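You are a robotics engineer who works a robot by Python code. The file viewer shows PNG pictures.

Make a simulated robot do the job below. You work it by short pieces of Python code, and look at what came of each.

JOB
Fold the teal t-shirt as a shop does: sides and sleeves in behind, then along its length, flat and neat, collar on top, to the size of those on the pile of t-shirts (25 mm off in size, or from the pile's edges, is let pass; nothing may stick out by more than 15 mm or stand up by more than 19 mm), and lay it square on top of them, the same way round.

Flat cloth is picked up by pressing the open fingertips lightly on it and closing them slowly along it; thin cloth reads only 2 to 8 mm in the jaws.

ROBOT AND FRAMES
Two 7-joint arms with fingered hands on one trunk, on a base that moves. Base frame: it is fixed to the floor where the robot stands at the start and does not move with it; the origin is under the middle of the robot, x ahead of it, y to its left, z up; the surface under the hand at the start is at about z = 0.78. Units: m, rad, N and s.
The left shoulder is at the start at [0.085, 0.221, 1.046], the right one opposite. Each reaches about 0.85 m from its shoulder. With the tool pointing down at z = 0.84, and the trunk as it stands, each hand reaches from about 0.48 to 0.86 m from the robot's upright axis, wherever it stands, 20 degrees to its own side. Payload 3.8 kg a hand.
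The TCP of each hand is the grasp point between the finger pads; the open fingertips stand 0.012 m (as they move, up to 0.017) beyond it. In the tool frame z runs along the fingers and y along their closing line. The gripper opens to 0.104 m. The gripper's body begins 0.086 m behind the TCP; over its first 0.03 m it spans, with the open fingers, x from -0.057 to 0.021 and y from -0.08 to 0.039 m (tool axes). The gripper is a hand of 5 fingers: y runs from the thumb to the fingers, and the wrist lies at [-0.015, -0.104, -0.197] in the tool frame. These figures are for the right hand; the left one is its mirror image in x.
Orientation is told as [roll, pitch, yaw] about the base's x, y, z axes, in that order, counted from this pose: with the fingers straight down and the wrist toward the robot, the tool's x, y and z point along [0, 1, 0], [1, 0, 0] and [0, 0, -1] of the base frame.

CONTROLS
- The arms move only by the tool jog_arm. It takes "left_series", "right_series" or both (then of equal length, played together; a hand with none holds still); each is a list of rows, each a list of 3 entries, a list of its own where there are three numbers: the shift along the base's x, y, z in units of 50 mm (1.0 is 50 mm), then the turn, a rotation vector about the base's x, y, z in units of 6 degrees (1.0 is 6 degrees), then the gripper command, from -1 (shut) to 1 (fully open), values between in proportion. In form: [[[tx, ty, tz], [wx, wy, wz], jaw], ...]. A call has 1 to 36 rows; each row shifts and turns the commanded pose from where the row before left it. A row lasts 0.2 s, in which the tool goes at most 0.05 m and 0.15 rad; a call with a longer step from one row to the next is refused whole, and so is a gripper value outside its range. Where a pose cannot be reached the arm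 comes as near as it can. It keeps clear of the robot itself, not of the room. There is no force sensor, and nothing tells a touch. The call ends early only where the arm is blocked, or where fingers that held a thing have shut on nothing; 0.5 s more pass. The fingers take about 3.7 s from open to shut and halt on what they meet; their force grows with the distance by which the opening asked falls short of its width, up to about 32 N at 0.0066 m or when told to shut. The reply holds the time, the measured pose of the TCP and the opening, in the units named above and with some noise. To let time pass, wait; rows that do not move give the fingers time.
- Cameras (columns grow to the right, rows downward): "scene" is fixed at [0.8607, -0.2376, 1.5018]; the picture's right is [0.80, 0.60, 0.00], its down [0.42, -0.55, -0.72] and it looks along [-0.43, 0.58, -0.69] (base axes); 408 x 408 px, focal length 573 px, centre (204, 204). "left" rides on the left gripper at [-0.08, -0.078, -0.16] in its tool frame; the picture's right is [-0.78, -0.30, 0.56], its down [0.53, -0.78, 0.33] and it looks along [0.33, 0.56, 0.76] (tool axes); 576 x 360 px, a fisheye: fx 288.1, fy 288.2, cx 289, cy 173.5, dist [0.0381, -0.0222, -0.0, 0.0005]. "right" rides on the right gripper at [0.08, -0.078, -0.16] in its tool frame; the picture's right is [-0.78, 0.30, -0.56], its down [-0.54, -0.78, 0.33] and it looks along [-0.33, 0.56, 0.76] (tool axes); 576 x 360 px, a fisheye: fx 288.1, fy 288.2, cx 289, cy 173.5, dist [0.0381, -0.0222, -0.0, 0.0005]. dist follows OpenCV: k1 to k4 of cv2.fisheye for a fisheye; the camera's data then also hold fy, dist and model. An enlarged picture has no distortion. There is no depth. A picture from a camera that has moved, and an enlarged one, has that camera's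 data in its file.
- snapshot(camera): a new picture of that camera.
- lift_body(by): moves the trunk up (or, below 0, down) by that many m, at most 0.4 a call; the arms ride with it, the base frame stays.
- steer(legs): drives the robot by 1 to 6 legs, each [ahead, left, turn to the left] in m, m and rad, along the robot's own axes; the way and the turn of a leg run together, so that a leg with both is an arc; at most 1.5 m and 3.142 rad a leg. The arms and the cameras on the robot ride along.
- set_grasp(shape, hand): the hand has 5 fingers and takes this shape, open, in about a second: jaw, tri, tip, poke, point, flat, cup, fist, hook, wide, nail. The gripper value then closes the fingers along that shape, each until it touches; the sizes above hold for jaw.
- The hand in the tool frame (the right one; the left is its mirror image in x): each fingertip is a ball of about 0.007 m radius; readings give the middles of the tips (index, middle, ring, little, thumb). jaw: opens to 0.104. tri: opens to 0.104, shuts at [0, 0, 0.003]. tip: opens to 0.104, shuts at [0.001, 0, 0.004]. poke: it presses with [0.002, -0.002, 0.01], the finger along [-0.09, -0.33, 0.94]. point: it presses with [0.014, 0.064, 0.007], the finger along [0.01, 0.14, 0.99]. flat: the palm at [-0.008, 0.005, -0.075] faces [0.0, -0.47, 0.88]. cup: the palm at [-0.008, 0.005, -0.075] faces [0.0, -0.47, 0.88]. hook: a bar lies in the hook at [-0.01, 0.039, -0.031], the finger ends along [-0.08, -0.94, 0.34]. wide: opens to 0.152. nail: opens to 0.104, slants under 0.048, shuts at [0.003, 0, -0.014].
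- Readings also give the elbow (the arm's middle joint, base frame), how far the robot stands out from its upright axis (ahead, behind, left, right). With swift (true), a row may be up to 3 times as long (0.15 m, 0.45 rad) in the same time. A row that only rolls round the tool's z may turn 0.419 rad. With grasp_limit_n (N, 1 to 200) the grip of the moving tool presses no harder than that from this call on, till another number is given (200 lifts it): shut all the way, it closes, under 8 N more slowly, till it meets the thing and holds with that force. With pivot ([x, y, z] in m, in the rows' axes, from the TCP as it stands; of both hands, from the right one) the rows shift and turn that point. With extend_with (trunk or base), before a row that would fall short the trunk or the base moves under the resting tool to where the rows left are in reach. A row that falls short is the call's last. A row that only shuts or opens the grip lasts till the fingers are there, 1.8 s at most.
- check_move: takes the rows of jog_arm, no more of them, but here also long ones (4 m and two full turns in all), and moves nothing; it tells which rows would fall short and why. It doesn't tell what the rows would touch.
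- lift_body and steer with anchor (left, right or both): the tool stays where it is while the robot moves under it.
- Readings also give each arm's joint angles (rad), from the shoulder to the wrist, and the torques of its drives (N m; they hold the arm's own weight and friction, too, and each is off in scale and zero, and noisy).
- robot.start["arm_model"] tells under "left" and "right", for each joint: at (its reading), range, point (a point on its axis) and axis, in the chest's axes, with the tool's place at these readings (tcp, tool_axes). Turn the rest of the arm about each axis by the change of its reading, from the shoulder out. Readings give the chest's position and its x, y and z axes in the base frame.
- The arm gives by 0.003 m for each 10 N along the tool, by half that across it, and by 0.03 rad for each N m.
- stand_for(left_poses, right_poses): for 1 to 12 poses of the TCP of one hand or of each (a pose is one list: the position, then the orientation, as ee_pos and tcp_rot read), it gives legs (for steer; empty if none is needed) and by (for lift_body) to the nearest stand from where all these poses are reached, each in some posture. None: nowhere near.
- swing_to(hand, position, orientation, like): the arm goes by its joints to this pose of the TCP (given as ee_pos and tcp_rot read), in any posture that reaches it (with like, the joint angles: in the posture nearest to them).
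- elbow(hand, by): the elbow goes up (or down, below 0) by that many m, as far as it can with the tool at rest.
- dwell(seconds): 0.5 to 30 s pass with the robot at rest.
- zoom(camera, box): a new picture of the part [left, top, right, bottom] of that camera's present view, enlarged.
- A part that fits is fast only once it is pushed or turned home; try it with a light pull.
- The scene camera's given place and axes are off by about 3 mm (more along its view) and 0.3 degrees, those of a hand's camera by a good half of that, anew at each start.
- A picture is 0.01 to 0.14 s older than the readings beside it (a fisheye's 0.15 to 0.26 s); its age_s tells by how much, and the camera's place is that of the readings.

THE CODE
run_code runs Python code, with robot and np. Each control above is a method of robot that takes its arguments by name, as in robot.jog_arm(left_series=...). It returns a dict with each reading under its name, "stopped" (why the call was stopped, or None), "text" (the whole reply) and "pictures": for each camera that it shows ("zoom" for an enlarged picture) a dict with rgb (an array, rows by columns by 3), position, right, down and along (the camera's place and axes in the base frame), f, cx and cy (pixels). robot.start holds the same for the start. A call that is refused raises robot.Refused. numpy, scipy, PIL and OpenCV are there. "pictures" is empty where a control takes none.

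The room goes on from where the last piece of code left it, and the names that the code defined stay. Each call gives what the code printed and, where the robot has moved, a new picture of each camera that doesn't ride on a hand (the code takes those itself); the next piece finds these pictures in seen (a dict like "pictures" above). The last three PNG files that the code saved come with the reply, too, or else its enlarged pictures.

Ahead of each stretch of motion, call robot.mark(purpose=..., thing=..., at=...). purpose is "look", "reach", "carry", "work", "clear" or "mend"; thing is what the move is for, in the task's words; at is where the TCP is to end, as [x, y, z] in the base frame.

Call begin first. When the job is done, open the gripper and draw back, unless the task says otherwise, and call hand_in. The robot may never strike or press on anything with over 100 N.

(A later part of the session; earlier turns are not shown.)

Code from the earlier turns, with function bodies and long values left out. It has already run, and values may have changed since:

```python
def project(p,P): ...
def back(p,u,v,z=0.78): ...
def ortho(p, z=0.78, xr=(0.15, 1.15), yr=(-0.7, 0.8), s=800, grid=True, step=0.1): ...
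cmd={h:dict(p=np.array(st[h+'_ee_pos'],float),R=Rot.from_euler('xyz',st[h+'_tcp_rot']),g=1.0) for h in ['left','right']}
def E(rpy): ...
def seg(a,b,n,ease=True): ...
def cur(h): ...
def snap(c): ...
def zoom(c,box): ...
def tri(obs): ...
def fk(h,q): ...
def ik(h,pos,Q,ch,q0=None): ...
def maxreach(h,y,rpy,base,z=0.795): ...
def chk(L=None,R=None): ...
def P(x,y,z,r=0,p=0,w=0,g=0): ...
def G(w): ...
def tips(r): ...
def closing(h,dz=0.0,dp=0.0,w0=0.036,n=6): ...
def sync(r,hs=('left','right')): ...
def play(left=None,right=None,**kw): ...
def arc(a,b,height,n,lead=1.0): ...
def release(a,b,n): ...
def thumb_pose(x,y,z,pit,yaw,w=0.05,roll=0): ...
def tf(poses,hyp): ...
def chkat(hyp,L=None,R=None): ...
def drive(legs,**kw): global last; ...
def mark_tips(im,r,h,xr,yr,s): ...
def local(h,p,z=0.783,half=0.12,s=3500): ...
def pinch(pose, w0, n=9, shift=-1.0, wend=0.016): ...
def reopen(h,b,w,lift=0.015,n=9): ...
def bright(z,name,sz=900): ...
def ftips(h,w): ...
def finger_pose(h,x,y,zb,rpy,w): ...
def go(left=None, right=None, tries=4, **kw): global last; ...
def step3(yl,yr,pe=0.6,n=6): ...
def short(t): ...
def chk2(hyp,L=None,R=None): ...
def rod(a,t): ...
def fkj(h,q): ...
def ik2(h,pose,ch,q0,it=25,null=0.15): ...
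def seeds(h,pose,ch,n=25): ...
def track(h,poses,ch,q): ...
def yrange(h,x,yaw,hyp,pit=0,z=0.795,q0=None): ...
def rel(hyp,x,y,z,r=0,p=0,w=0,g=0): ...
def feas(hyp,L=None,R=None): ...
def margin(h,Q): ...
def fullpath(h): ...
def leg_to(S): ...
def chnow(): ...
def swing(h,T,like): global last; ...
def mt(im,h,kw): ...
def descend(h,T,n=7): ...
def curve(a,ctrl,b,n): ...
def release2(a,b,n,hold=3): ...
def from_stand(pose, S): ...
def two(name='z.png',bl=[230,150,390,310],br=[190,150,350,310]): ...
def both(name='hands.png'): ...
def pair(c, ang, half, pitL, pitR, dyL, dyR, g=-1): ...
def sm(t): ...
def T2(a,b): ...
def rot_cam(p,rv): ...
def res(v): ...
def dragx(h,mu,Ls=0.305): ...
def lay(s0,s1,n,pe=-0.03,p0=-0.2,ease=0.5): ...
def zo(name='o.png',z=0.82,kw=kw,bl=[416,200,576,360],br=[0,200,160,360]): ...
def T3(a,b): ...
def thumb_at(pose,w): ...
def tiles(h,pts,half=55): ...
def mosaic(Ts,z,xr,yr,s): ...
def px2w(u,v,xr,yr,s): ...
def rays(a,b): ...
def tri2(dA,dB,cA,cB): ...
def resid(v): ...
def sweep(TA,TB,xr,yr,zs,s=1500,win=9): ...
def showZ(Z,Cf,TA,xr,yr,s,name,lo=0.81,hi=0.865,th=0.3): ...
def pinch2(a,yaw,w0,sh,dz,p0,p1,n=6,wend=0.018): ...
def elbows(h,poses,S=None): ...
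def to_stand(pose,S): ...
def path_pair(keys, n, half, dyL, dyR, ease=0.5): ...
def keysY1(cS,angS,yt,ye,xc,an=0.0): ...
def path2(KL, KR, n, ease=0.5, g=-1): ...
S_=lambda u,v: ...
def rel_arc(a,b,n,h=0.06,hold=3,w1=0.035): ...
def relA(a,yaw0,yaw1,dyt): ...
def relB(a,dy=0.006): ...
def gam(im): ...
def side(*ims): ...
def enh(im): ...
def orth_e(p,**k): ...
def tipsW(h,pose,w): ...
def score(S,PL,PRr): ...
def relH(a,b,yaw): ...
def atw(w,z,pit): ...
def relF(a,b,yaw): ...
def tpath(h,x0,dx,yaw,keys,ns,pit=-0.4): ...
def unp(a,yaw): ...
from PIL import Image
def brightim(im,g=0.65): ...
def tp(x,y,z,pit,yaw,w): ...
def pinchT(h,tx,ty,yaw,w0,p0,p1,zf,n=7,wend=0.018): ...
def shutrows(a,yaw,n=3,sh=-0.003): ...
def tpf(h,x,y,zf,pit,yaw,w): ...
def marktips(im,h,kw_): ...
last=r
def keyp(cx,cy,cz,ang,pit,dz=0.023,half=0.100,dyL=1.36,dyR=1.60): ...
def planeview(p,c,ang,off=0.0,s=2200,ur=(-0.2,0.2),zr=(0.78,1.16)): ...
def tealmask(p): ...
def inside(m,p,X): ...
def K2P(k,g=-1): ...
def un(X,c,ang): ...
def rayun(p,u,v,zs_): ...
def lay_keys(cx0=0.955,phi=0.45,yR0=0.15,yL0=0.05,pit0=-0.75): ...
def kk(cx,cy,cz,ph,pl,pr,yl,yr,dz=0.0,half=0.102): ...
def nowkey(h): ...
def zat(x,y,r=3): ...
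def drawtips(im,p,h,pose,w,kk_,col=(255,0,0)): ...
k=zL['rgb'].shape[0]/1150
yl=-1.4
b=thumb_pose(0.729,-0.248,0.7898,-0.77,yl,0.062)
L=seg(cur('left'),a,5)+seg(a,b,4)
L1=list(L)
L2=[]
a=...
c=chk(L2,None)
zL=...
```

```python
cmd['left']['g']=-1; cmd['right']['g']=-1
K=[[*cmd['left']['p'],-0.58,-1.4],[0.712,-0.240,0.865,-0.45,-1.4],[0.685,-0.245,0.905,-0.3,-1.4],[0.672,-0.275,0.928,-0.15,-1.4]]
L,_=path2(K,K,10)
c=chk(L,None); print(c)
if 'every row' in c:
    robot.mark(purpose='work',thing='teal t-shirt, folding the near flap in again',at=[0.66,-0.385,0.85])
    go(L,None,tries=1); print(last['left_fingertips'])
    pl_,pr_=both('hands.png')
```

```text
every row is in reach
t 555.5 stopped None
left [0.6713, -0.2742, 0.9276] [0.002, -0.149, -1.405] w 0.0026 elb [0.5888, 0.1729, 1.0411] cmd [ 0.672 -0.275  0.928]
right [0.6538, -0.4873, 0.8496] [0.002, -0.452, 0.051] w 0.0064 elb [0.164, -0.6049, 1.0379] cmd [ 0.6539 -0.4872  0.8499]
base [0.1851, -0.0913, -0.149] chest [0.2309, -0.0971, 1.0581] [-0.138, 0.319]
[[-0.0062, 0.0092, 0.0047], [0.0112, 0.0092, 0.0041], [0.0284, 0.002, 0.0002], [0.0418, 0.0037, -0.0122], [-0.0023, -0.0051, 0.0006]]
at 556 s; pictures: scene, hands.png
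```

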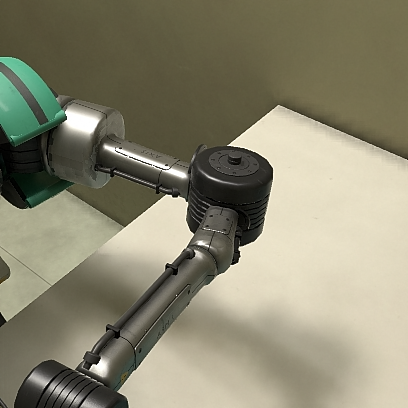

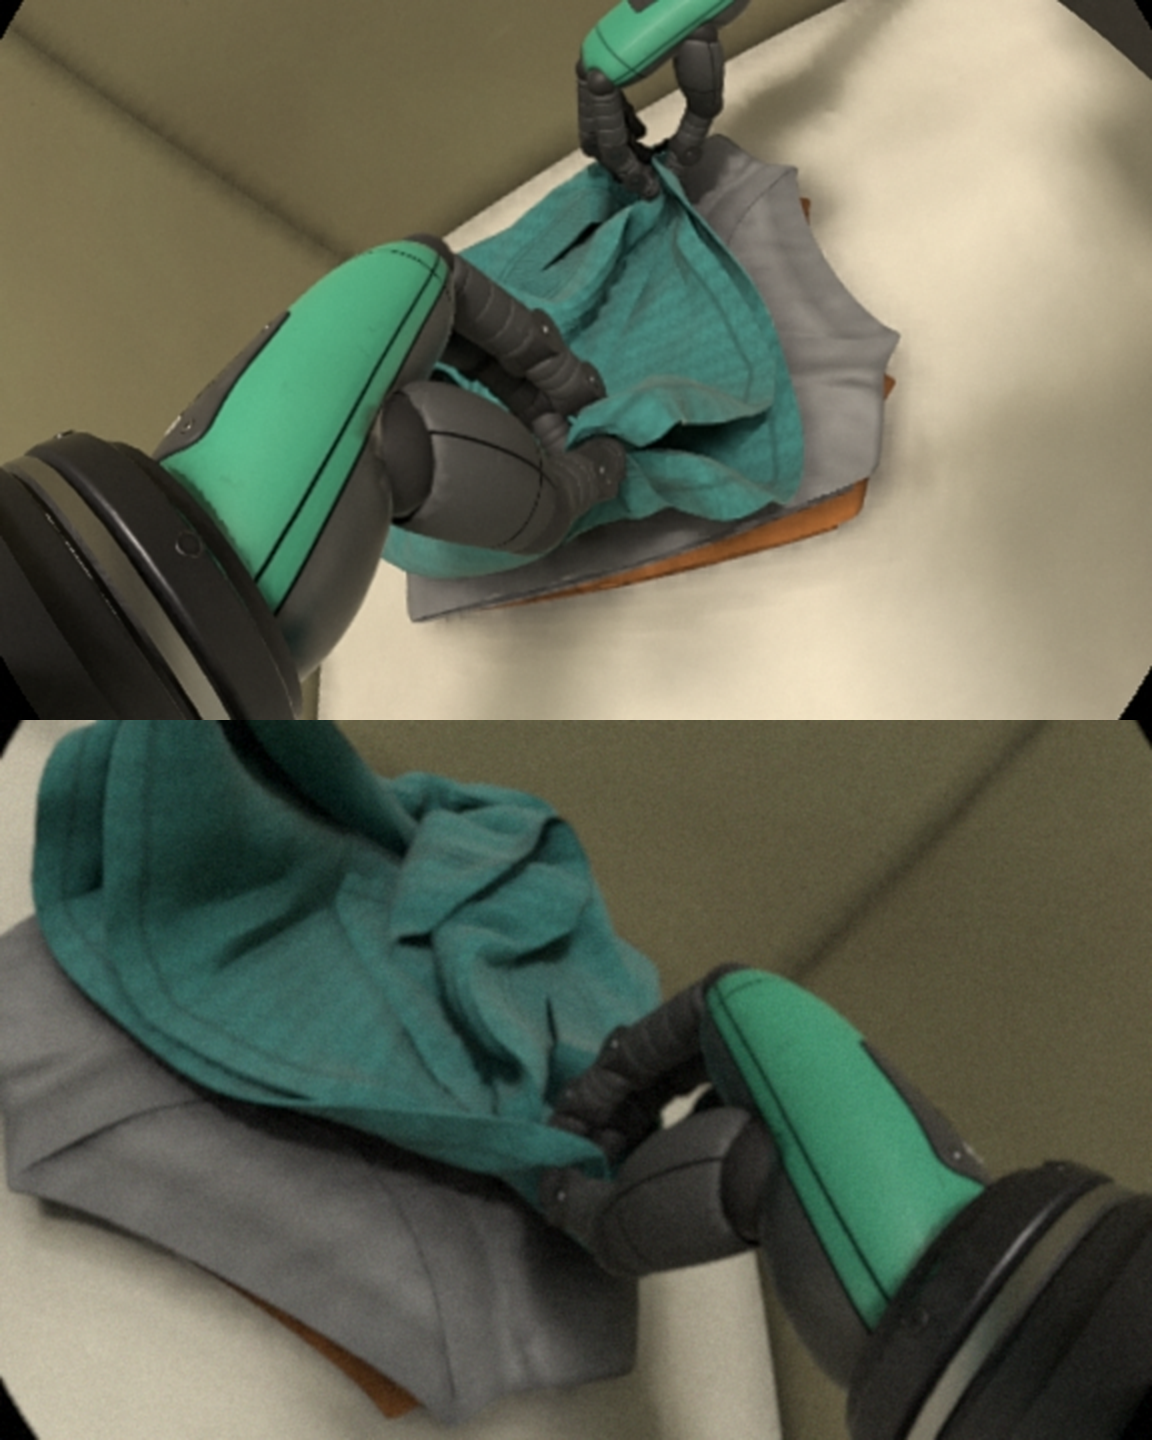

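```python
zL=zoom('left',[170,90,470,360])
brightim(ortho(zL,z=0.82,xr=(0.58,0.96),yr=(-0.46,-0.22),s=2800,step=0.02),0.7).save('o.png')
cmd['left']['g']=-1; cmd['right']['g']=-1
K=[[*cmd['left']['p'],-0.15,-1.4],[0.668,-0.32,0.918,-0.05,-1.4],[0.663,-0.358,0.885,0.05,-1.4],[0.660,-0.378,0.848,0.1,-1.4]]
L,_=path2(K,K,10)
c=chk(L+[(L[-1][0],L[-1][1],G(0.03))],None); print(c); print(elbows('left',L[::3]))
```

```text
every row is in reach
[([0.59, 0.16, 1.04], np.float64(0.0)), ([0.59, 0.11, 1.05], np.float64(0.0)), ([0.59, 0.05, 1.05], np.float64(0.0)), ([0.58, 0.03, 1.04], np.float64(0.0))]
at 556 s; pictures: scene, o.png
```

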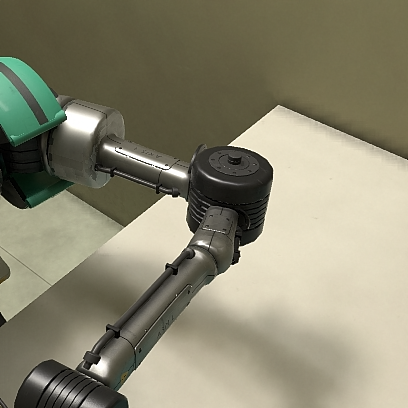

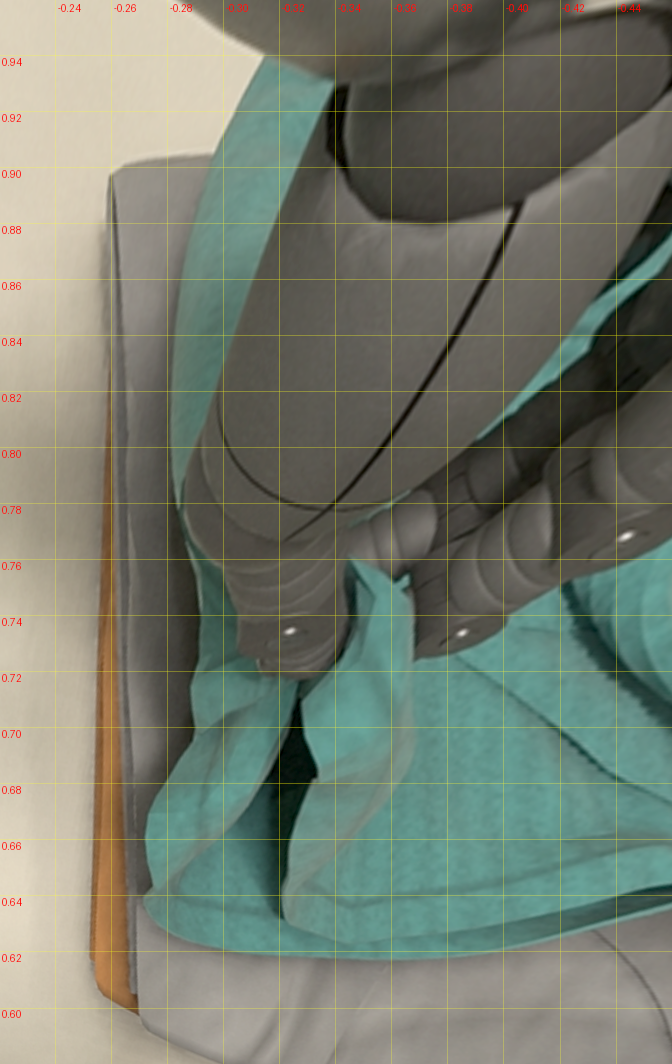

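```python
K=[[*cmd['left']['p'],-0.15,-1.4],[0.668,-0.312,0.912,-0.05,-1.4],[0.663,-0.346,0.880,0.05,-1.4],[0.660,-0.366,0.845,0.1,-1.4]]
L,_=path2(K,K,10)
c=chk(L,None); print(c)
if 'every row' in c:
    go(L,None,tries=1); print(last['left_fingertips'])
    pl_,pr_=both('hands.png')
    zL=zoom('left',[200,90,500,360])
    brightim(ortho(zL,z=0.825,xr=(0.58,0.90),yr=(-0.46,-0.22),s=2800,step=0.02),0.7).save('o.png')
```

```text
every row is in reach
t 558.2 stopped None
left [0.6602, -0.3649, 0.845] [0.003, 0.1, -1.399] w 0.0026 elb [0.586, 0.0421, 1.04] cmd [ 0.66  -0.366  0.845]
right [0.6536, -0.4873, 0.8497] [0.002, -0.452, 0.051] w 0.0064 elb [0.1639, -0.605, 1.0368] cmd [ 0.6539 -0.4872  0.8499]
base [0.1851, -0.0913, -0.149] chest [0.231, -0.0968, 1.0571] [-0.138, 0.319]
[[-0.0062, 0.0092, 0.0047], [0.0109, 0.0082, 0.0037], [0.0284, 0.002, 0.0002], [0.0418, 0.0037, -0.0122], [-0.0023, -0.0051, 0.0006]]
at 558 s; pictures: scene, hands.png, o.png
```

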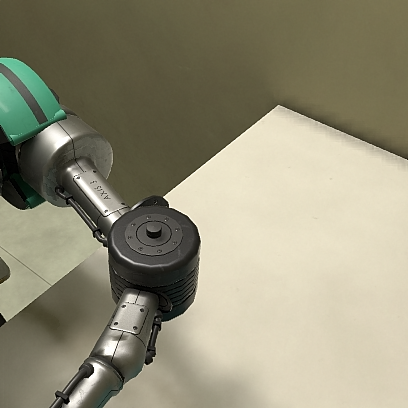

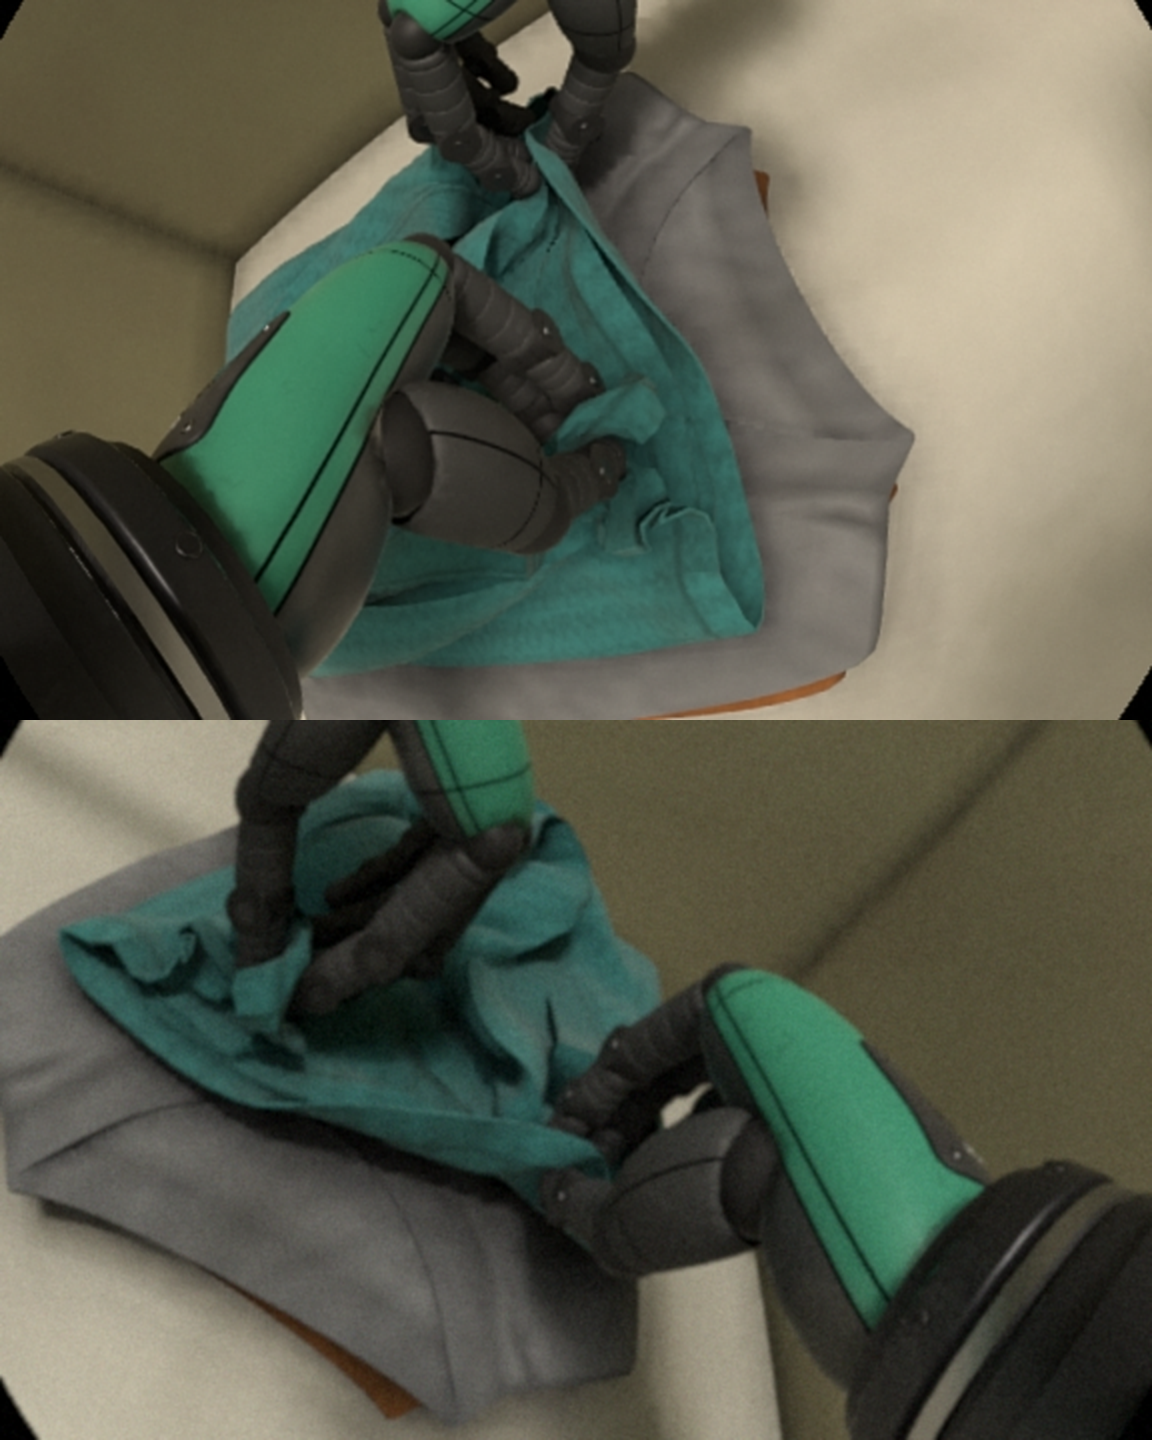

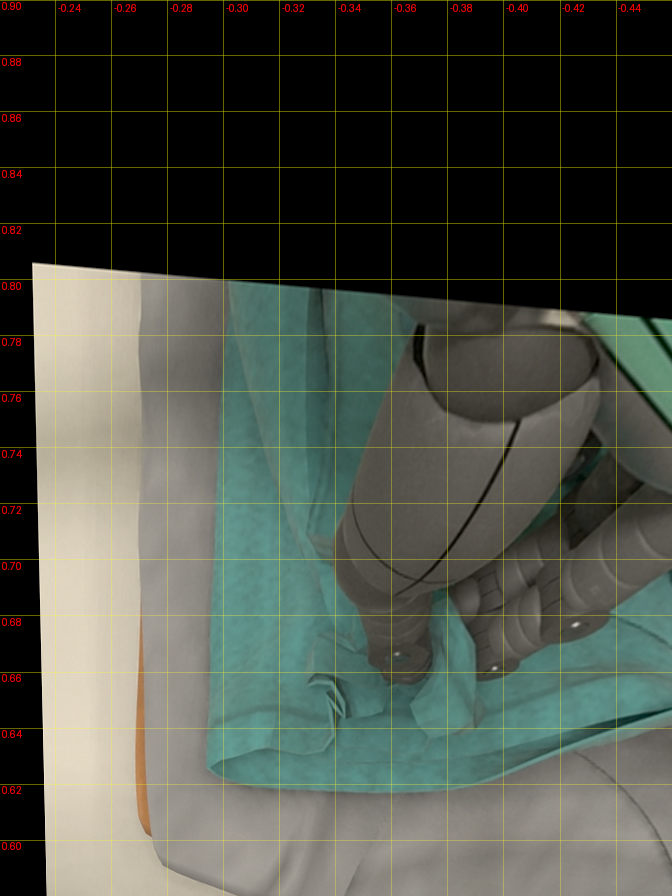

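```python
cmd['left']['g']=-1; cmd['right']['g']=-1
K=[[*cmd['left']['p'],0.1,-1.4],[0.664,-0.335,0.89,0.0,-1.4],[0.672,-0.275,0.905,-0.15,-1.4],[0.682,-0.222,0.868,-0.35,-1.4]]
L,_=path2(K,K,10)
K=[K[-1],[0.674,-0.262,0.888,-0.2,-1.4],[0.667,-0.305,0.884,-0.05,-1.4],[0.662,-0.333,0.862,0.05,-1.4],[0.660,-0.347,0.843,0.1,-1.4]]
L2,_=path2(K,K,11)
c=chk(L+L2,None); print(c)
if 'every row' in c:
    robot.mark(purpose='mend',thing='teal t-shirt, near flap',at=[0.66,-0.347,0.843])
    go(L+L2,None,tries=1); print(last['left_fingertips'])
    pl_,pr_=both('hands.png')
    zL=zoom('left',[160,90,500,360])
    brightim(ortho(zL,z=0.825,xr=(0.58,0.90),yr=(-0.46,-0.22),s=2800,step=0.02),0.7).save('o.png')
```

```text
every row is in reach
t 562.8 stopped None
left [0.6599, -0.3459, 0.8429] [0.0, 0.101, -1.399] w 0.0026 elb [0.5901, 0.0611, 1.0361] cmd [ 0.66  -0.347  0.843]
right [0.6537, -0.4874, 0.8495] [0.002, -0.452, 0.051] w 0.0066 elb [0.1639, -0.605, 1.0368] cmd [ 0.6539 -0.4872  0.8499]
base [0.1851, -0.0913, -0.149] chest [0.2309, -0.0971, 1.0579] [-0.138, 0.319]
[[-0.0058, 0.0087, 0.0037], [0.0112, 0.0084, 0.0031], [0.0284, 0.002, 0.0002], [0.0418, 0.0037, -0.0122], [-0.0023, -0.0051, 0.0006]]
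at 563 s; pictures: scene, hands.png, o.png
```

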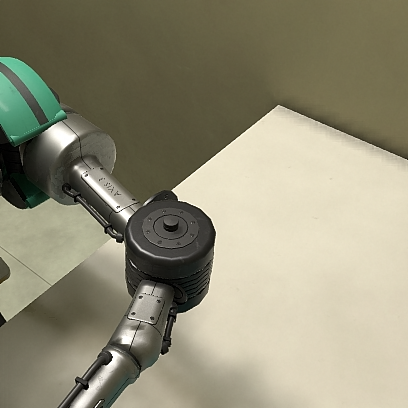

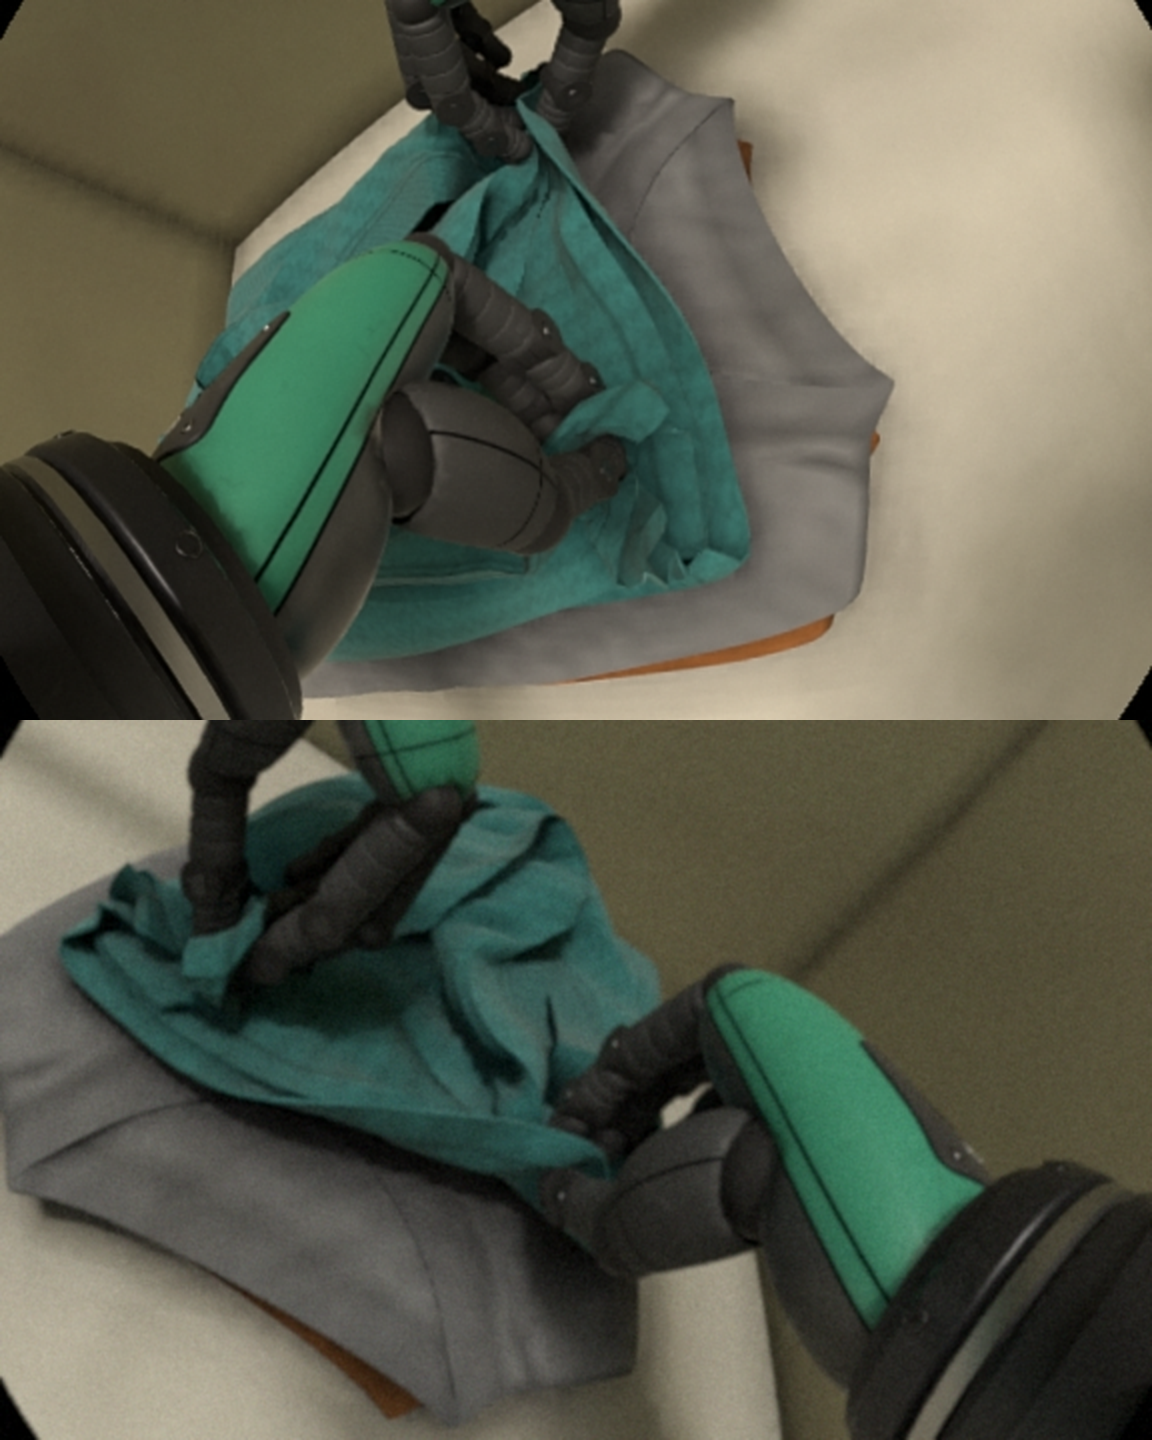

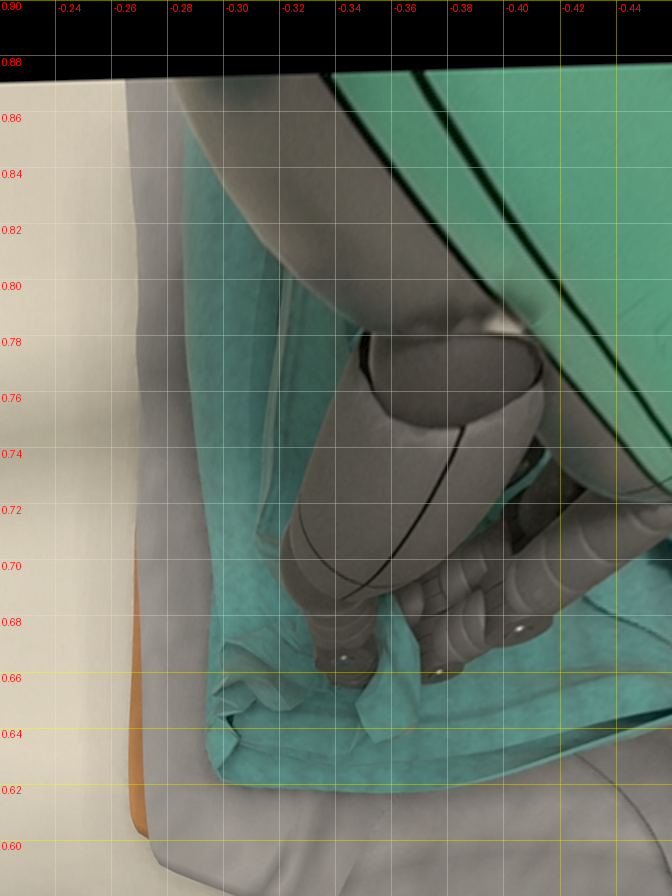

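```python
cmd['left']['g']=-1; cmd['right']['g']=-1; yl=-1.4
a=(np.array([0.656,-0.359,0.840]),E([0,0.0,yl]),-1)
L=seg(cur('left'),a,3)
t0=tipsW('left',a,0.003)[4]; print(t0)
L+=[thumb_pose(t0[0],t0[1],t0[2],-0.1,yl,0.014),thumb_pose(t0[0],t0[1],t0[2],-0.22,yl,0.020),thumb_pose(t0[0],t0[1]-0.002,t0[2],-0.34,yl,0.024)]
for y,z in [(-0.362,0.836),(-0.372,0.834),(-0.382,0.8325),(-0.390,0.8325)]: L.append(thumb_pose(0.658,y,z,-0.42,yl,0.024))
L+=[thumb_pose(0.658,-0.388,0.848,-0.42,yl,0.026),thumb_pose(0.656,-0.365,0.868,-0.42,yl,0.030),thumb_pose(0.654,-0.335,0.872,-0.42,yl,0.034),thumb_pose(0.653,-0.318,0.868,-0.42,yl,0.036)]
c=chk(L,None); print(c)
if 'every row' in c:
    robot.mark(purpose='work',thing='teal t-shirt, smoothing the near flap',at=[float(v) for v in L[-1][0]])
    go(L,None)
    pl_,pr_=both('hands.png')
    zL=zoom('left',[200,90,500,360])
    b=ortho(zL,z=0.83,xr=(0.58,0.80),yr=(-0.46,-0.24),s=4000,step=0.02); marktips(b,'left',dict(xr=(0.58,0.80),yr=(-0.46,-0.24),s=4000)); brightim(b,0.7).save('o.png')
```

```text
[ 0.6546 -0.3506  0.837 ]
every row is in reach
t 566.3 stopped None
left [0.6565, -0.3383, 0.8808] [0.002, -0.419, -1.401] w 0.0368 elb [0.587, 0.162, 0.9959] cmd [ 0.6567 -0.3393  0.8809]
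right [0.6536, -0.4874, 0.8497] [0.002, -0.452, 0.051] w 0.0066 elb [0.1639, -0.605, 1.0368] cmd [ 0.6539 -0.4872  0.8499]
base [0.1851, -0.0913, -0.149] chest [0.2312, -0.0971, 1.0572] [-0.138, 0.319]
at 566 s; pictures: scene, hands.png, o.png
```

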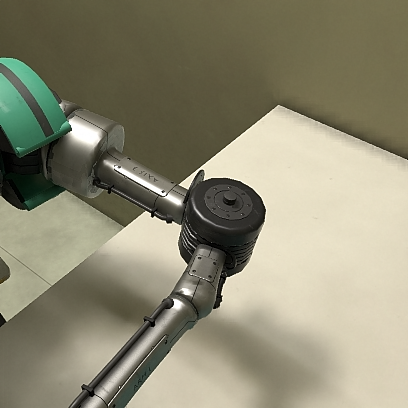

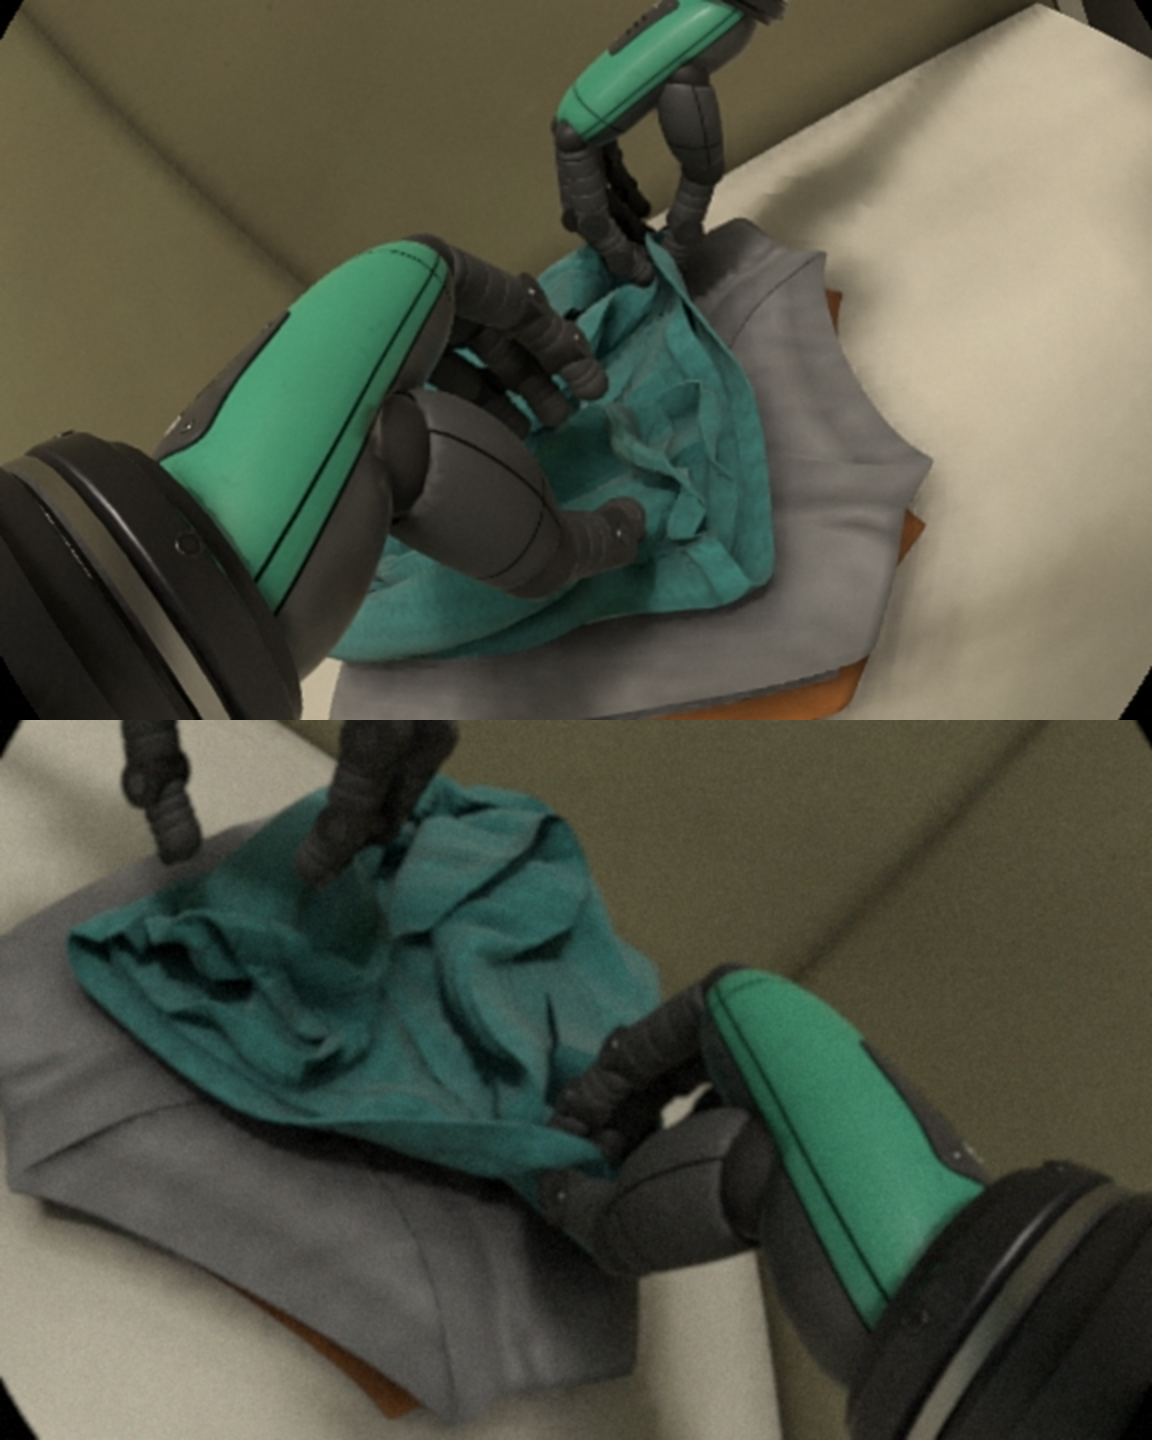

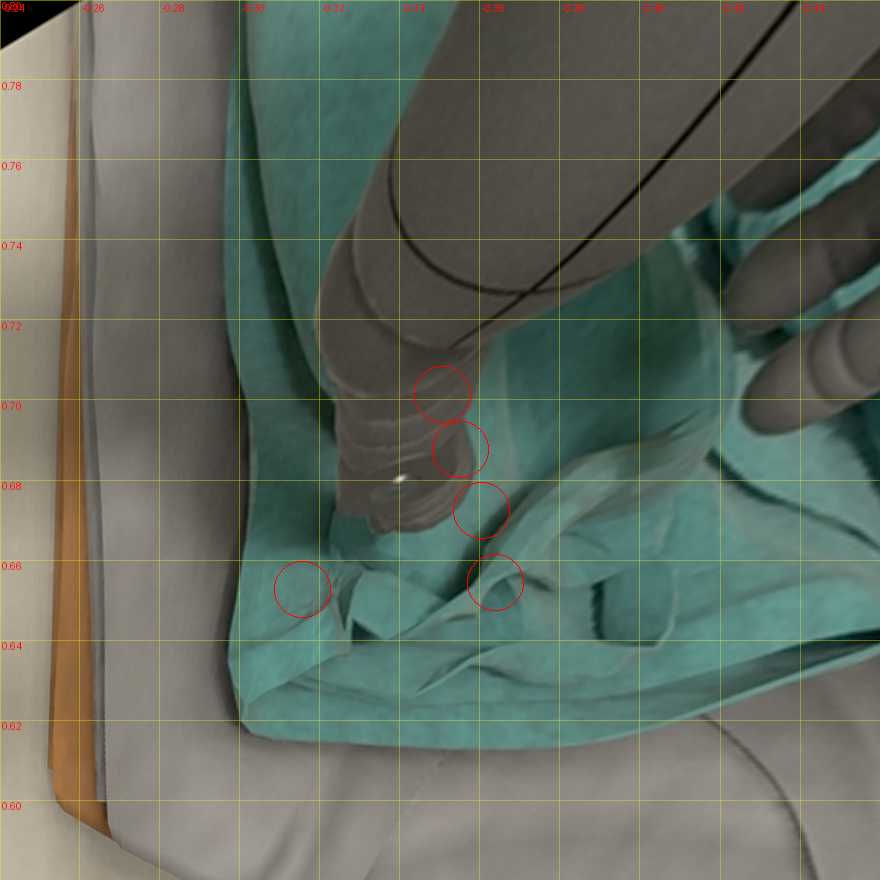

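```python
import inspect
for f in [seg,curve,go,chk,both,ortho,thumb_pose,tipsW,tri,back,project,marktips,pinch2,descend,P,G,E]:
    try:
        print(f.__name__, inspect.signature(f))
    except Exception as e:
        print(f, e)
print(cmd)
print(cur)
pl_,pr_=both('s0')
```

```text
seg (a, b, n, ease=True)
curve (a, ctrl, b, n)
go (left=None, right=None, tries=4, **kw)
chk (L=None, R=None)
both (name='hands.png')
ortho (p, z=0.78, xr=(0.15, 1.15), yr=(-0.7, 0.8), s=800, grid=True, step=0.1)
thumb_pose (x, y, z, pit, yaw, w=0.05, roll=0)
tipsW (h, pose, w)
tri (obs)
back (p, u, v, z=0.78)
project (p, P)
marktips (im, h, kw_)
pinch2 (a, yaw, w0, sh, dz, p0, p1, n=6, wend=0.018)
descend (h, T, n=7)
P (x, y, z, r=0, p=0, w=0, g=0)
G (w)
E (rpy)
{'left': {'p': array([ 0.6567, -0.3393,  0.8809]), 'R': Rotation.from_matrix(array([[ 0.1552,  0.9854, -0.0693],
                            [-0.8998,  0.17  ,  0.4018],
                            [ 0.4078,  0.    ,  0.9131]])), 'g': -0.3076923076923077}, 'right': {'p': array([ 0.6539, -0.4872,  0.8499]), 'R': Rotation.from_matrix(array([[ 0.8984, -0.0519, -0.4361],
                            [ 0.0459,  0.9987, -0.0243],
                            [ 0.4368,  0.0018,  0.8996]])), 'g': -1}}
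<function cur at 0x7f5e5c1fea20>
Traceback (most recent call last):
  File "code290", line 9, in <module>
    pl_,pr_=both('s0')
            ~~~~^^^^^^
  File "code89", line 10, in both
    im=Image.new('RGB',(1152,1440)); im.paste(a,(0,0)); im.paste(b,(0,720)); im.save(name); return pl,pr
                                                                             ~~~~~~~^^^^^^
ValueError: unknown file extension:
at 566 s; pictures: none, as the robot has not moved
```

```python
pl_,pr_=both('s0.png')
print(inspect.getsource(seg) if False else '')
print(pl_['position'],pr_['position'])
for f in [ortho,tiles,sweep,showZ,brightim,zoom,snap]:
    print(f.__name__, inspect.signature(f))
```

```text
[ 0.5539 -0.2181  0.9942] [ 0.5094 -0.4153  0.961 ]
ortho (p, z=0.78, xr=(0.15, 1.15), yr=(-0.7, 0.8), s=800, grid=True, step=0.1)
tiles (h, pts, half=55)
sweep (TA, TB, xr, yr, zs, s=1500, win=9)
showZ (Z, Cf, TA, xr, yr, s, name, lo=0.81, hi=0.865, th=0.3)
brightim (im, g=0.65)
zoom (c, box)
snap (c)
at 566 s; pictures: s0.png
```

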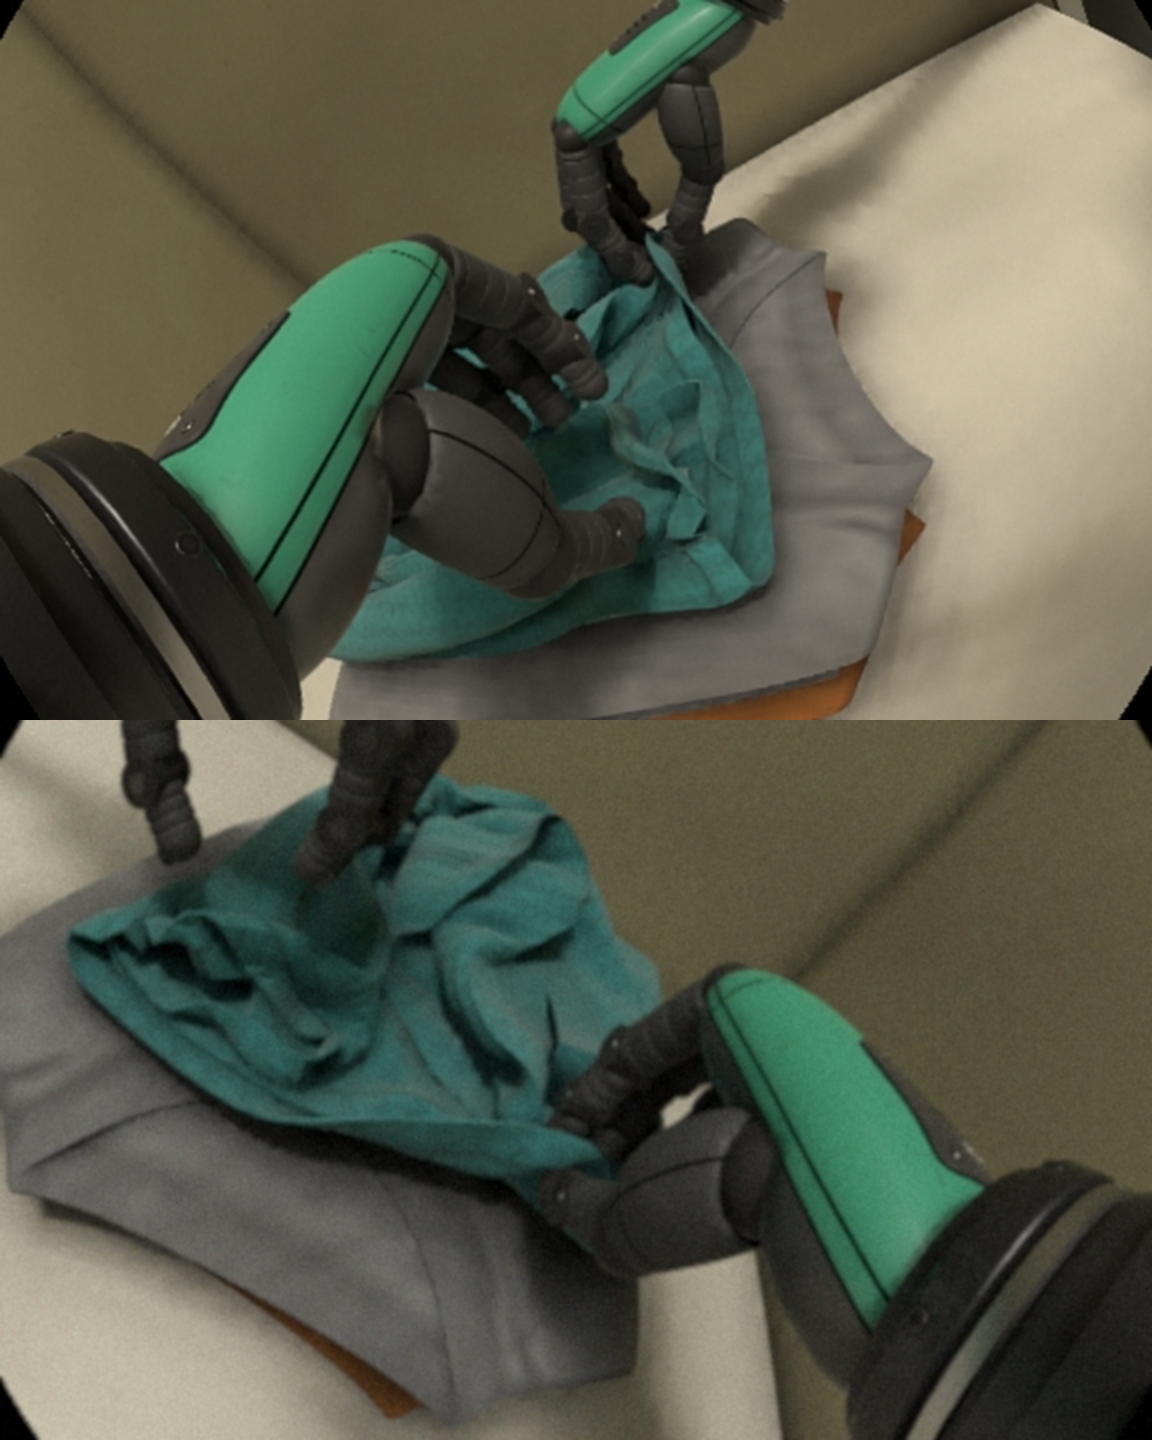

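```python
from PIL import Image
z1=zoom('right',[20,0,340,260])
z2=zoom('left',[230,100,430,330])
def sv(p,name,g=0.65,sc=None):
    im=Image.fromarray(p['rgb'])
    if sc: im=im.resize((int(im.width*sc),int(im.height*sc)),Image.LANCZOS)
    im=brightim(im,g); im.save(name); return im
print(z1['rgb'].shape,z2['rgb'].shape)
sv(z1,'z1.png',sc=2); sv(z2,'z2.png',sc=2)
```

```text
(576, 576, 3) (576, 576, 3)
at 566 s; pictures: z1.png, z2.png
```

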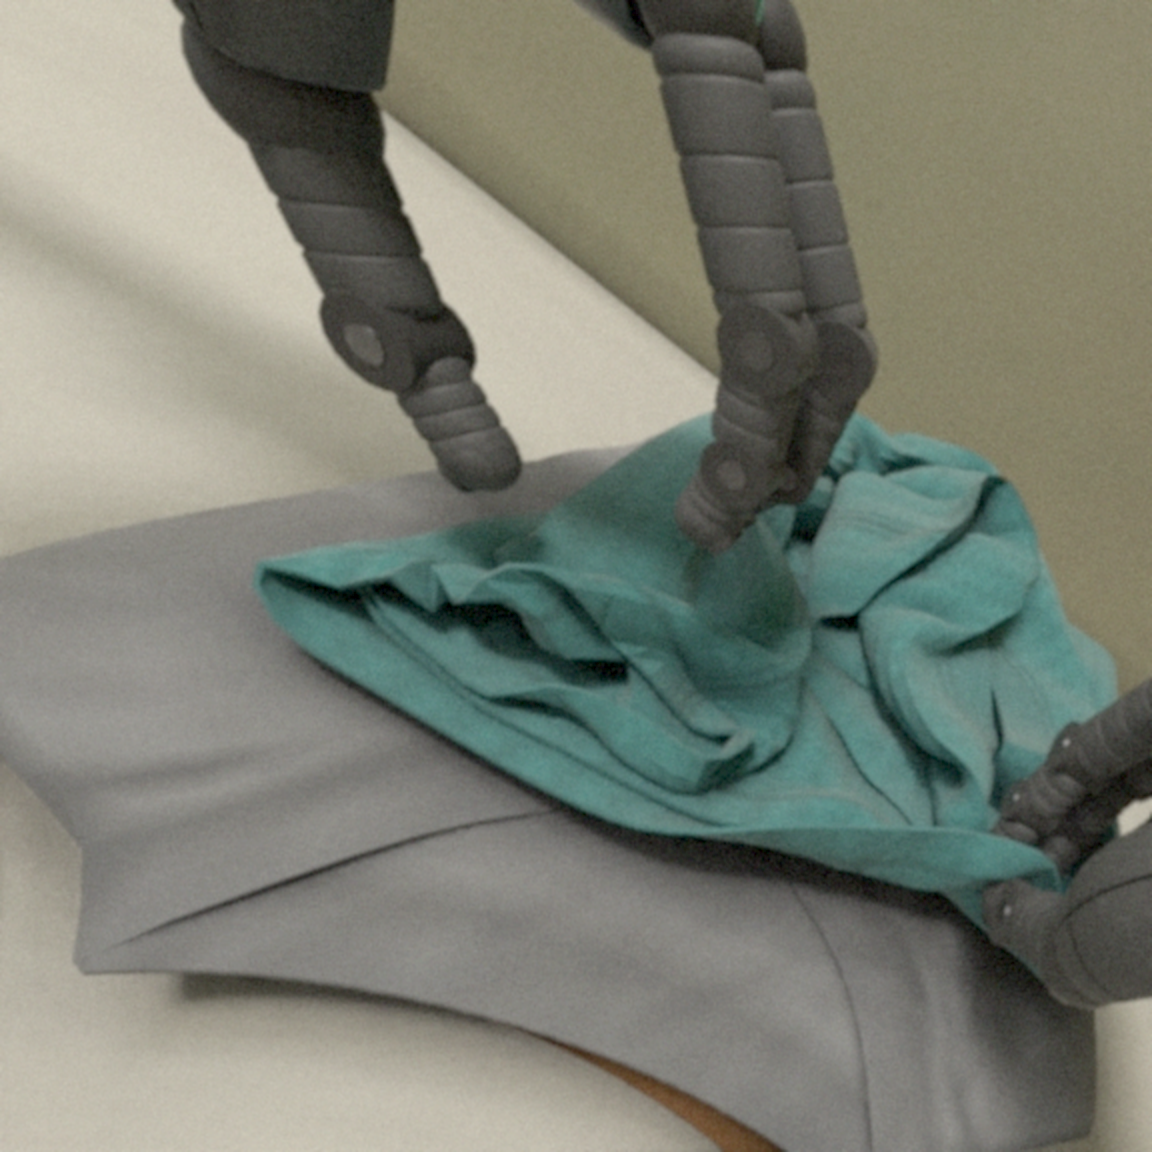

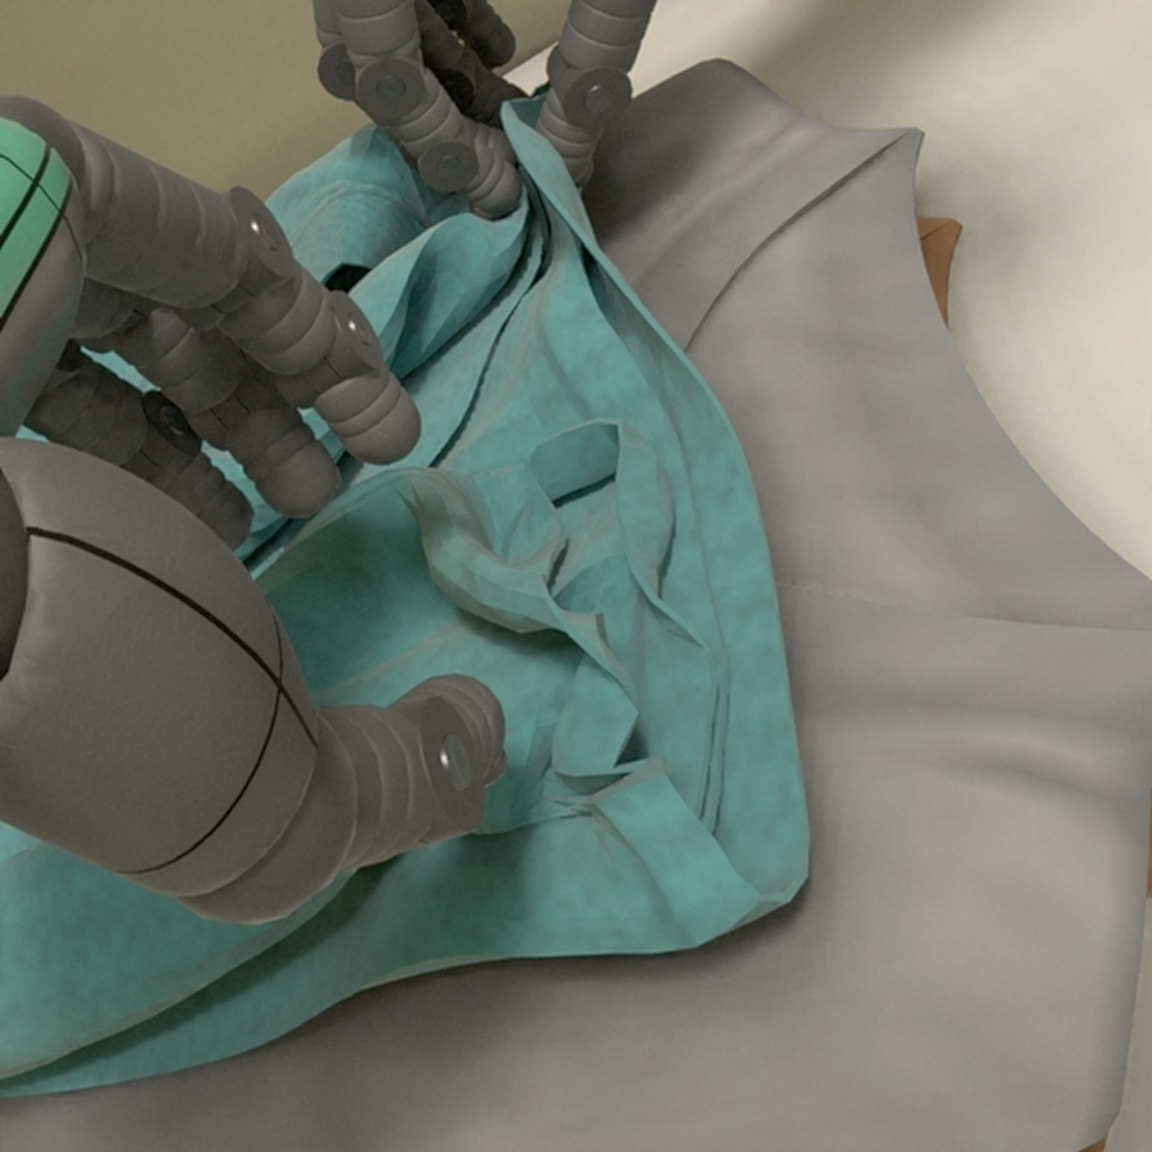

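```python
def t2(a,b,A=None,B=None,sc=2):
    A=A or z1; B=B or z2
    return tri([(A,a[0]/sc,a[1]/sc),(B,b[0]/sc,b[1]/sc)])
for nm,a,b in [('corner',(262,568),(805,880)),('lowflapcorner',(708,768),(617,425)),('zig',(432,565),(665,760)),('zig2',(438,608),(555,770)),('ridge',(530,565),(600,615)),('ridge2',(660,655),(550,585)),('r3',(750,745),(525,465)),('r4',(640,590),(415,470))]:
    print(nm,t2(a,b))
```

```text
corner (array([ 0.6244, -0.3071,  0.829 ]), [0.0068, 0.0068])
lowflapcorner (array([ 0.6379, -0.3987,  0.8374]), [0.0031, 0.0031])
zig (array([ 0.639 , -0.3256,  0.8397]), [0.0075, 0.0075])
zig2 (array([ 0.6528, -0.3285,  0.8305]), [0.0032, 0.0032])
ridge (array([ 0.6392, -0.3437,  0.8548]), [0.007, 0.007])
ridge2 (array([ 0.6586, -0.3691,  0.8384]), [0.0071, 0.0071])
r3 (array([ 0.6611, -0.4026,  0.8334]), [0.0018, 0.0018])
r4 (array([ 0.6536, -0.366 ,  0.8691]), [0.0046, 0.0046])
at 566 s; pictures: none, as the robot has not moved
```

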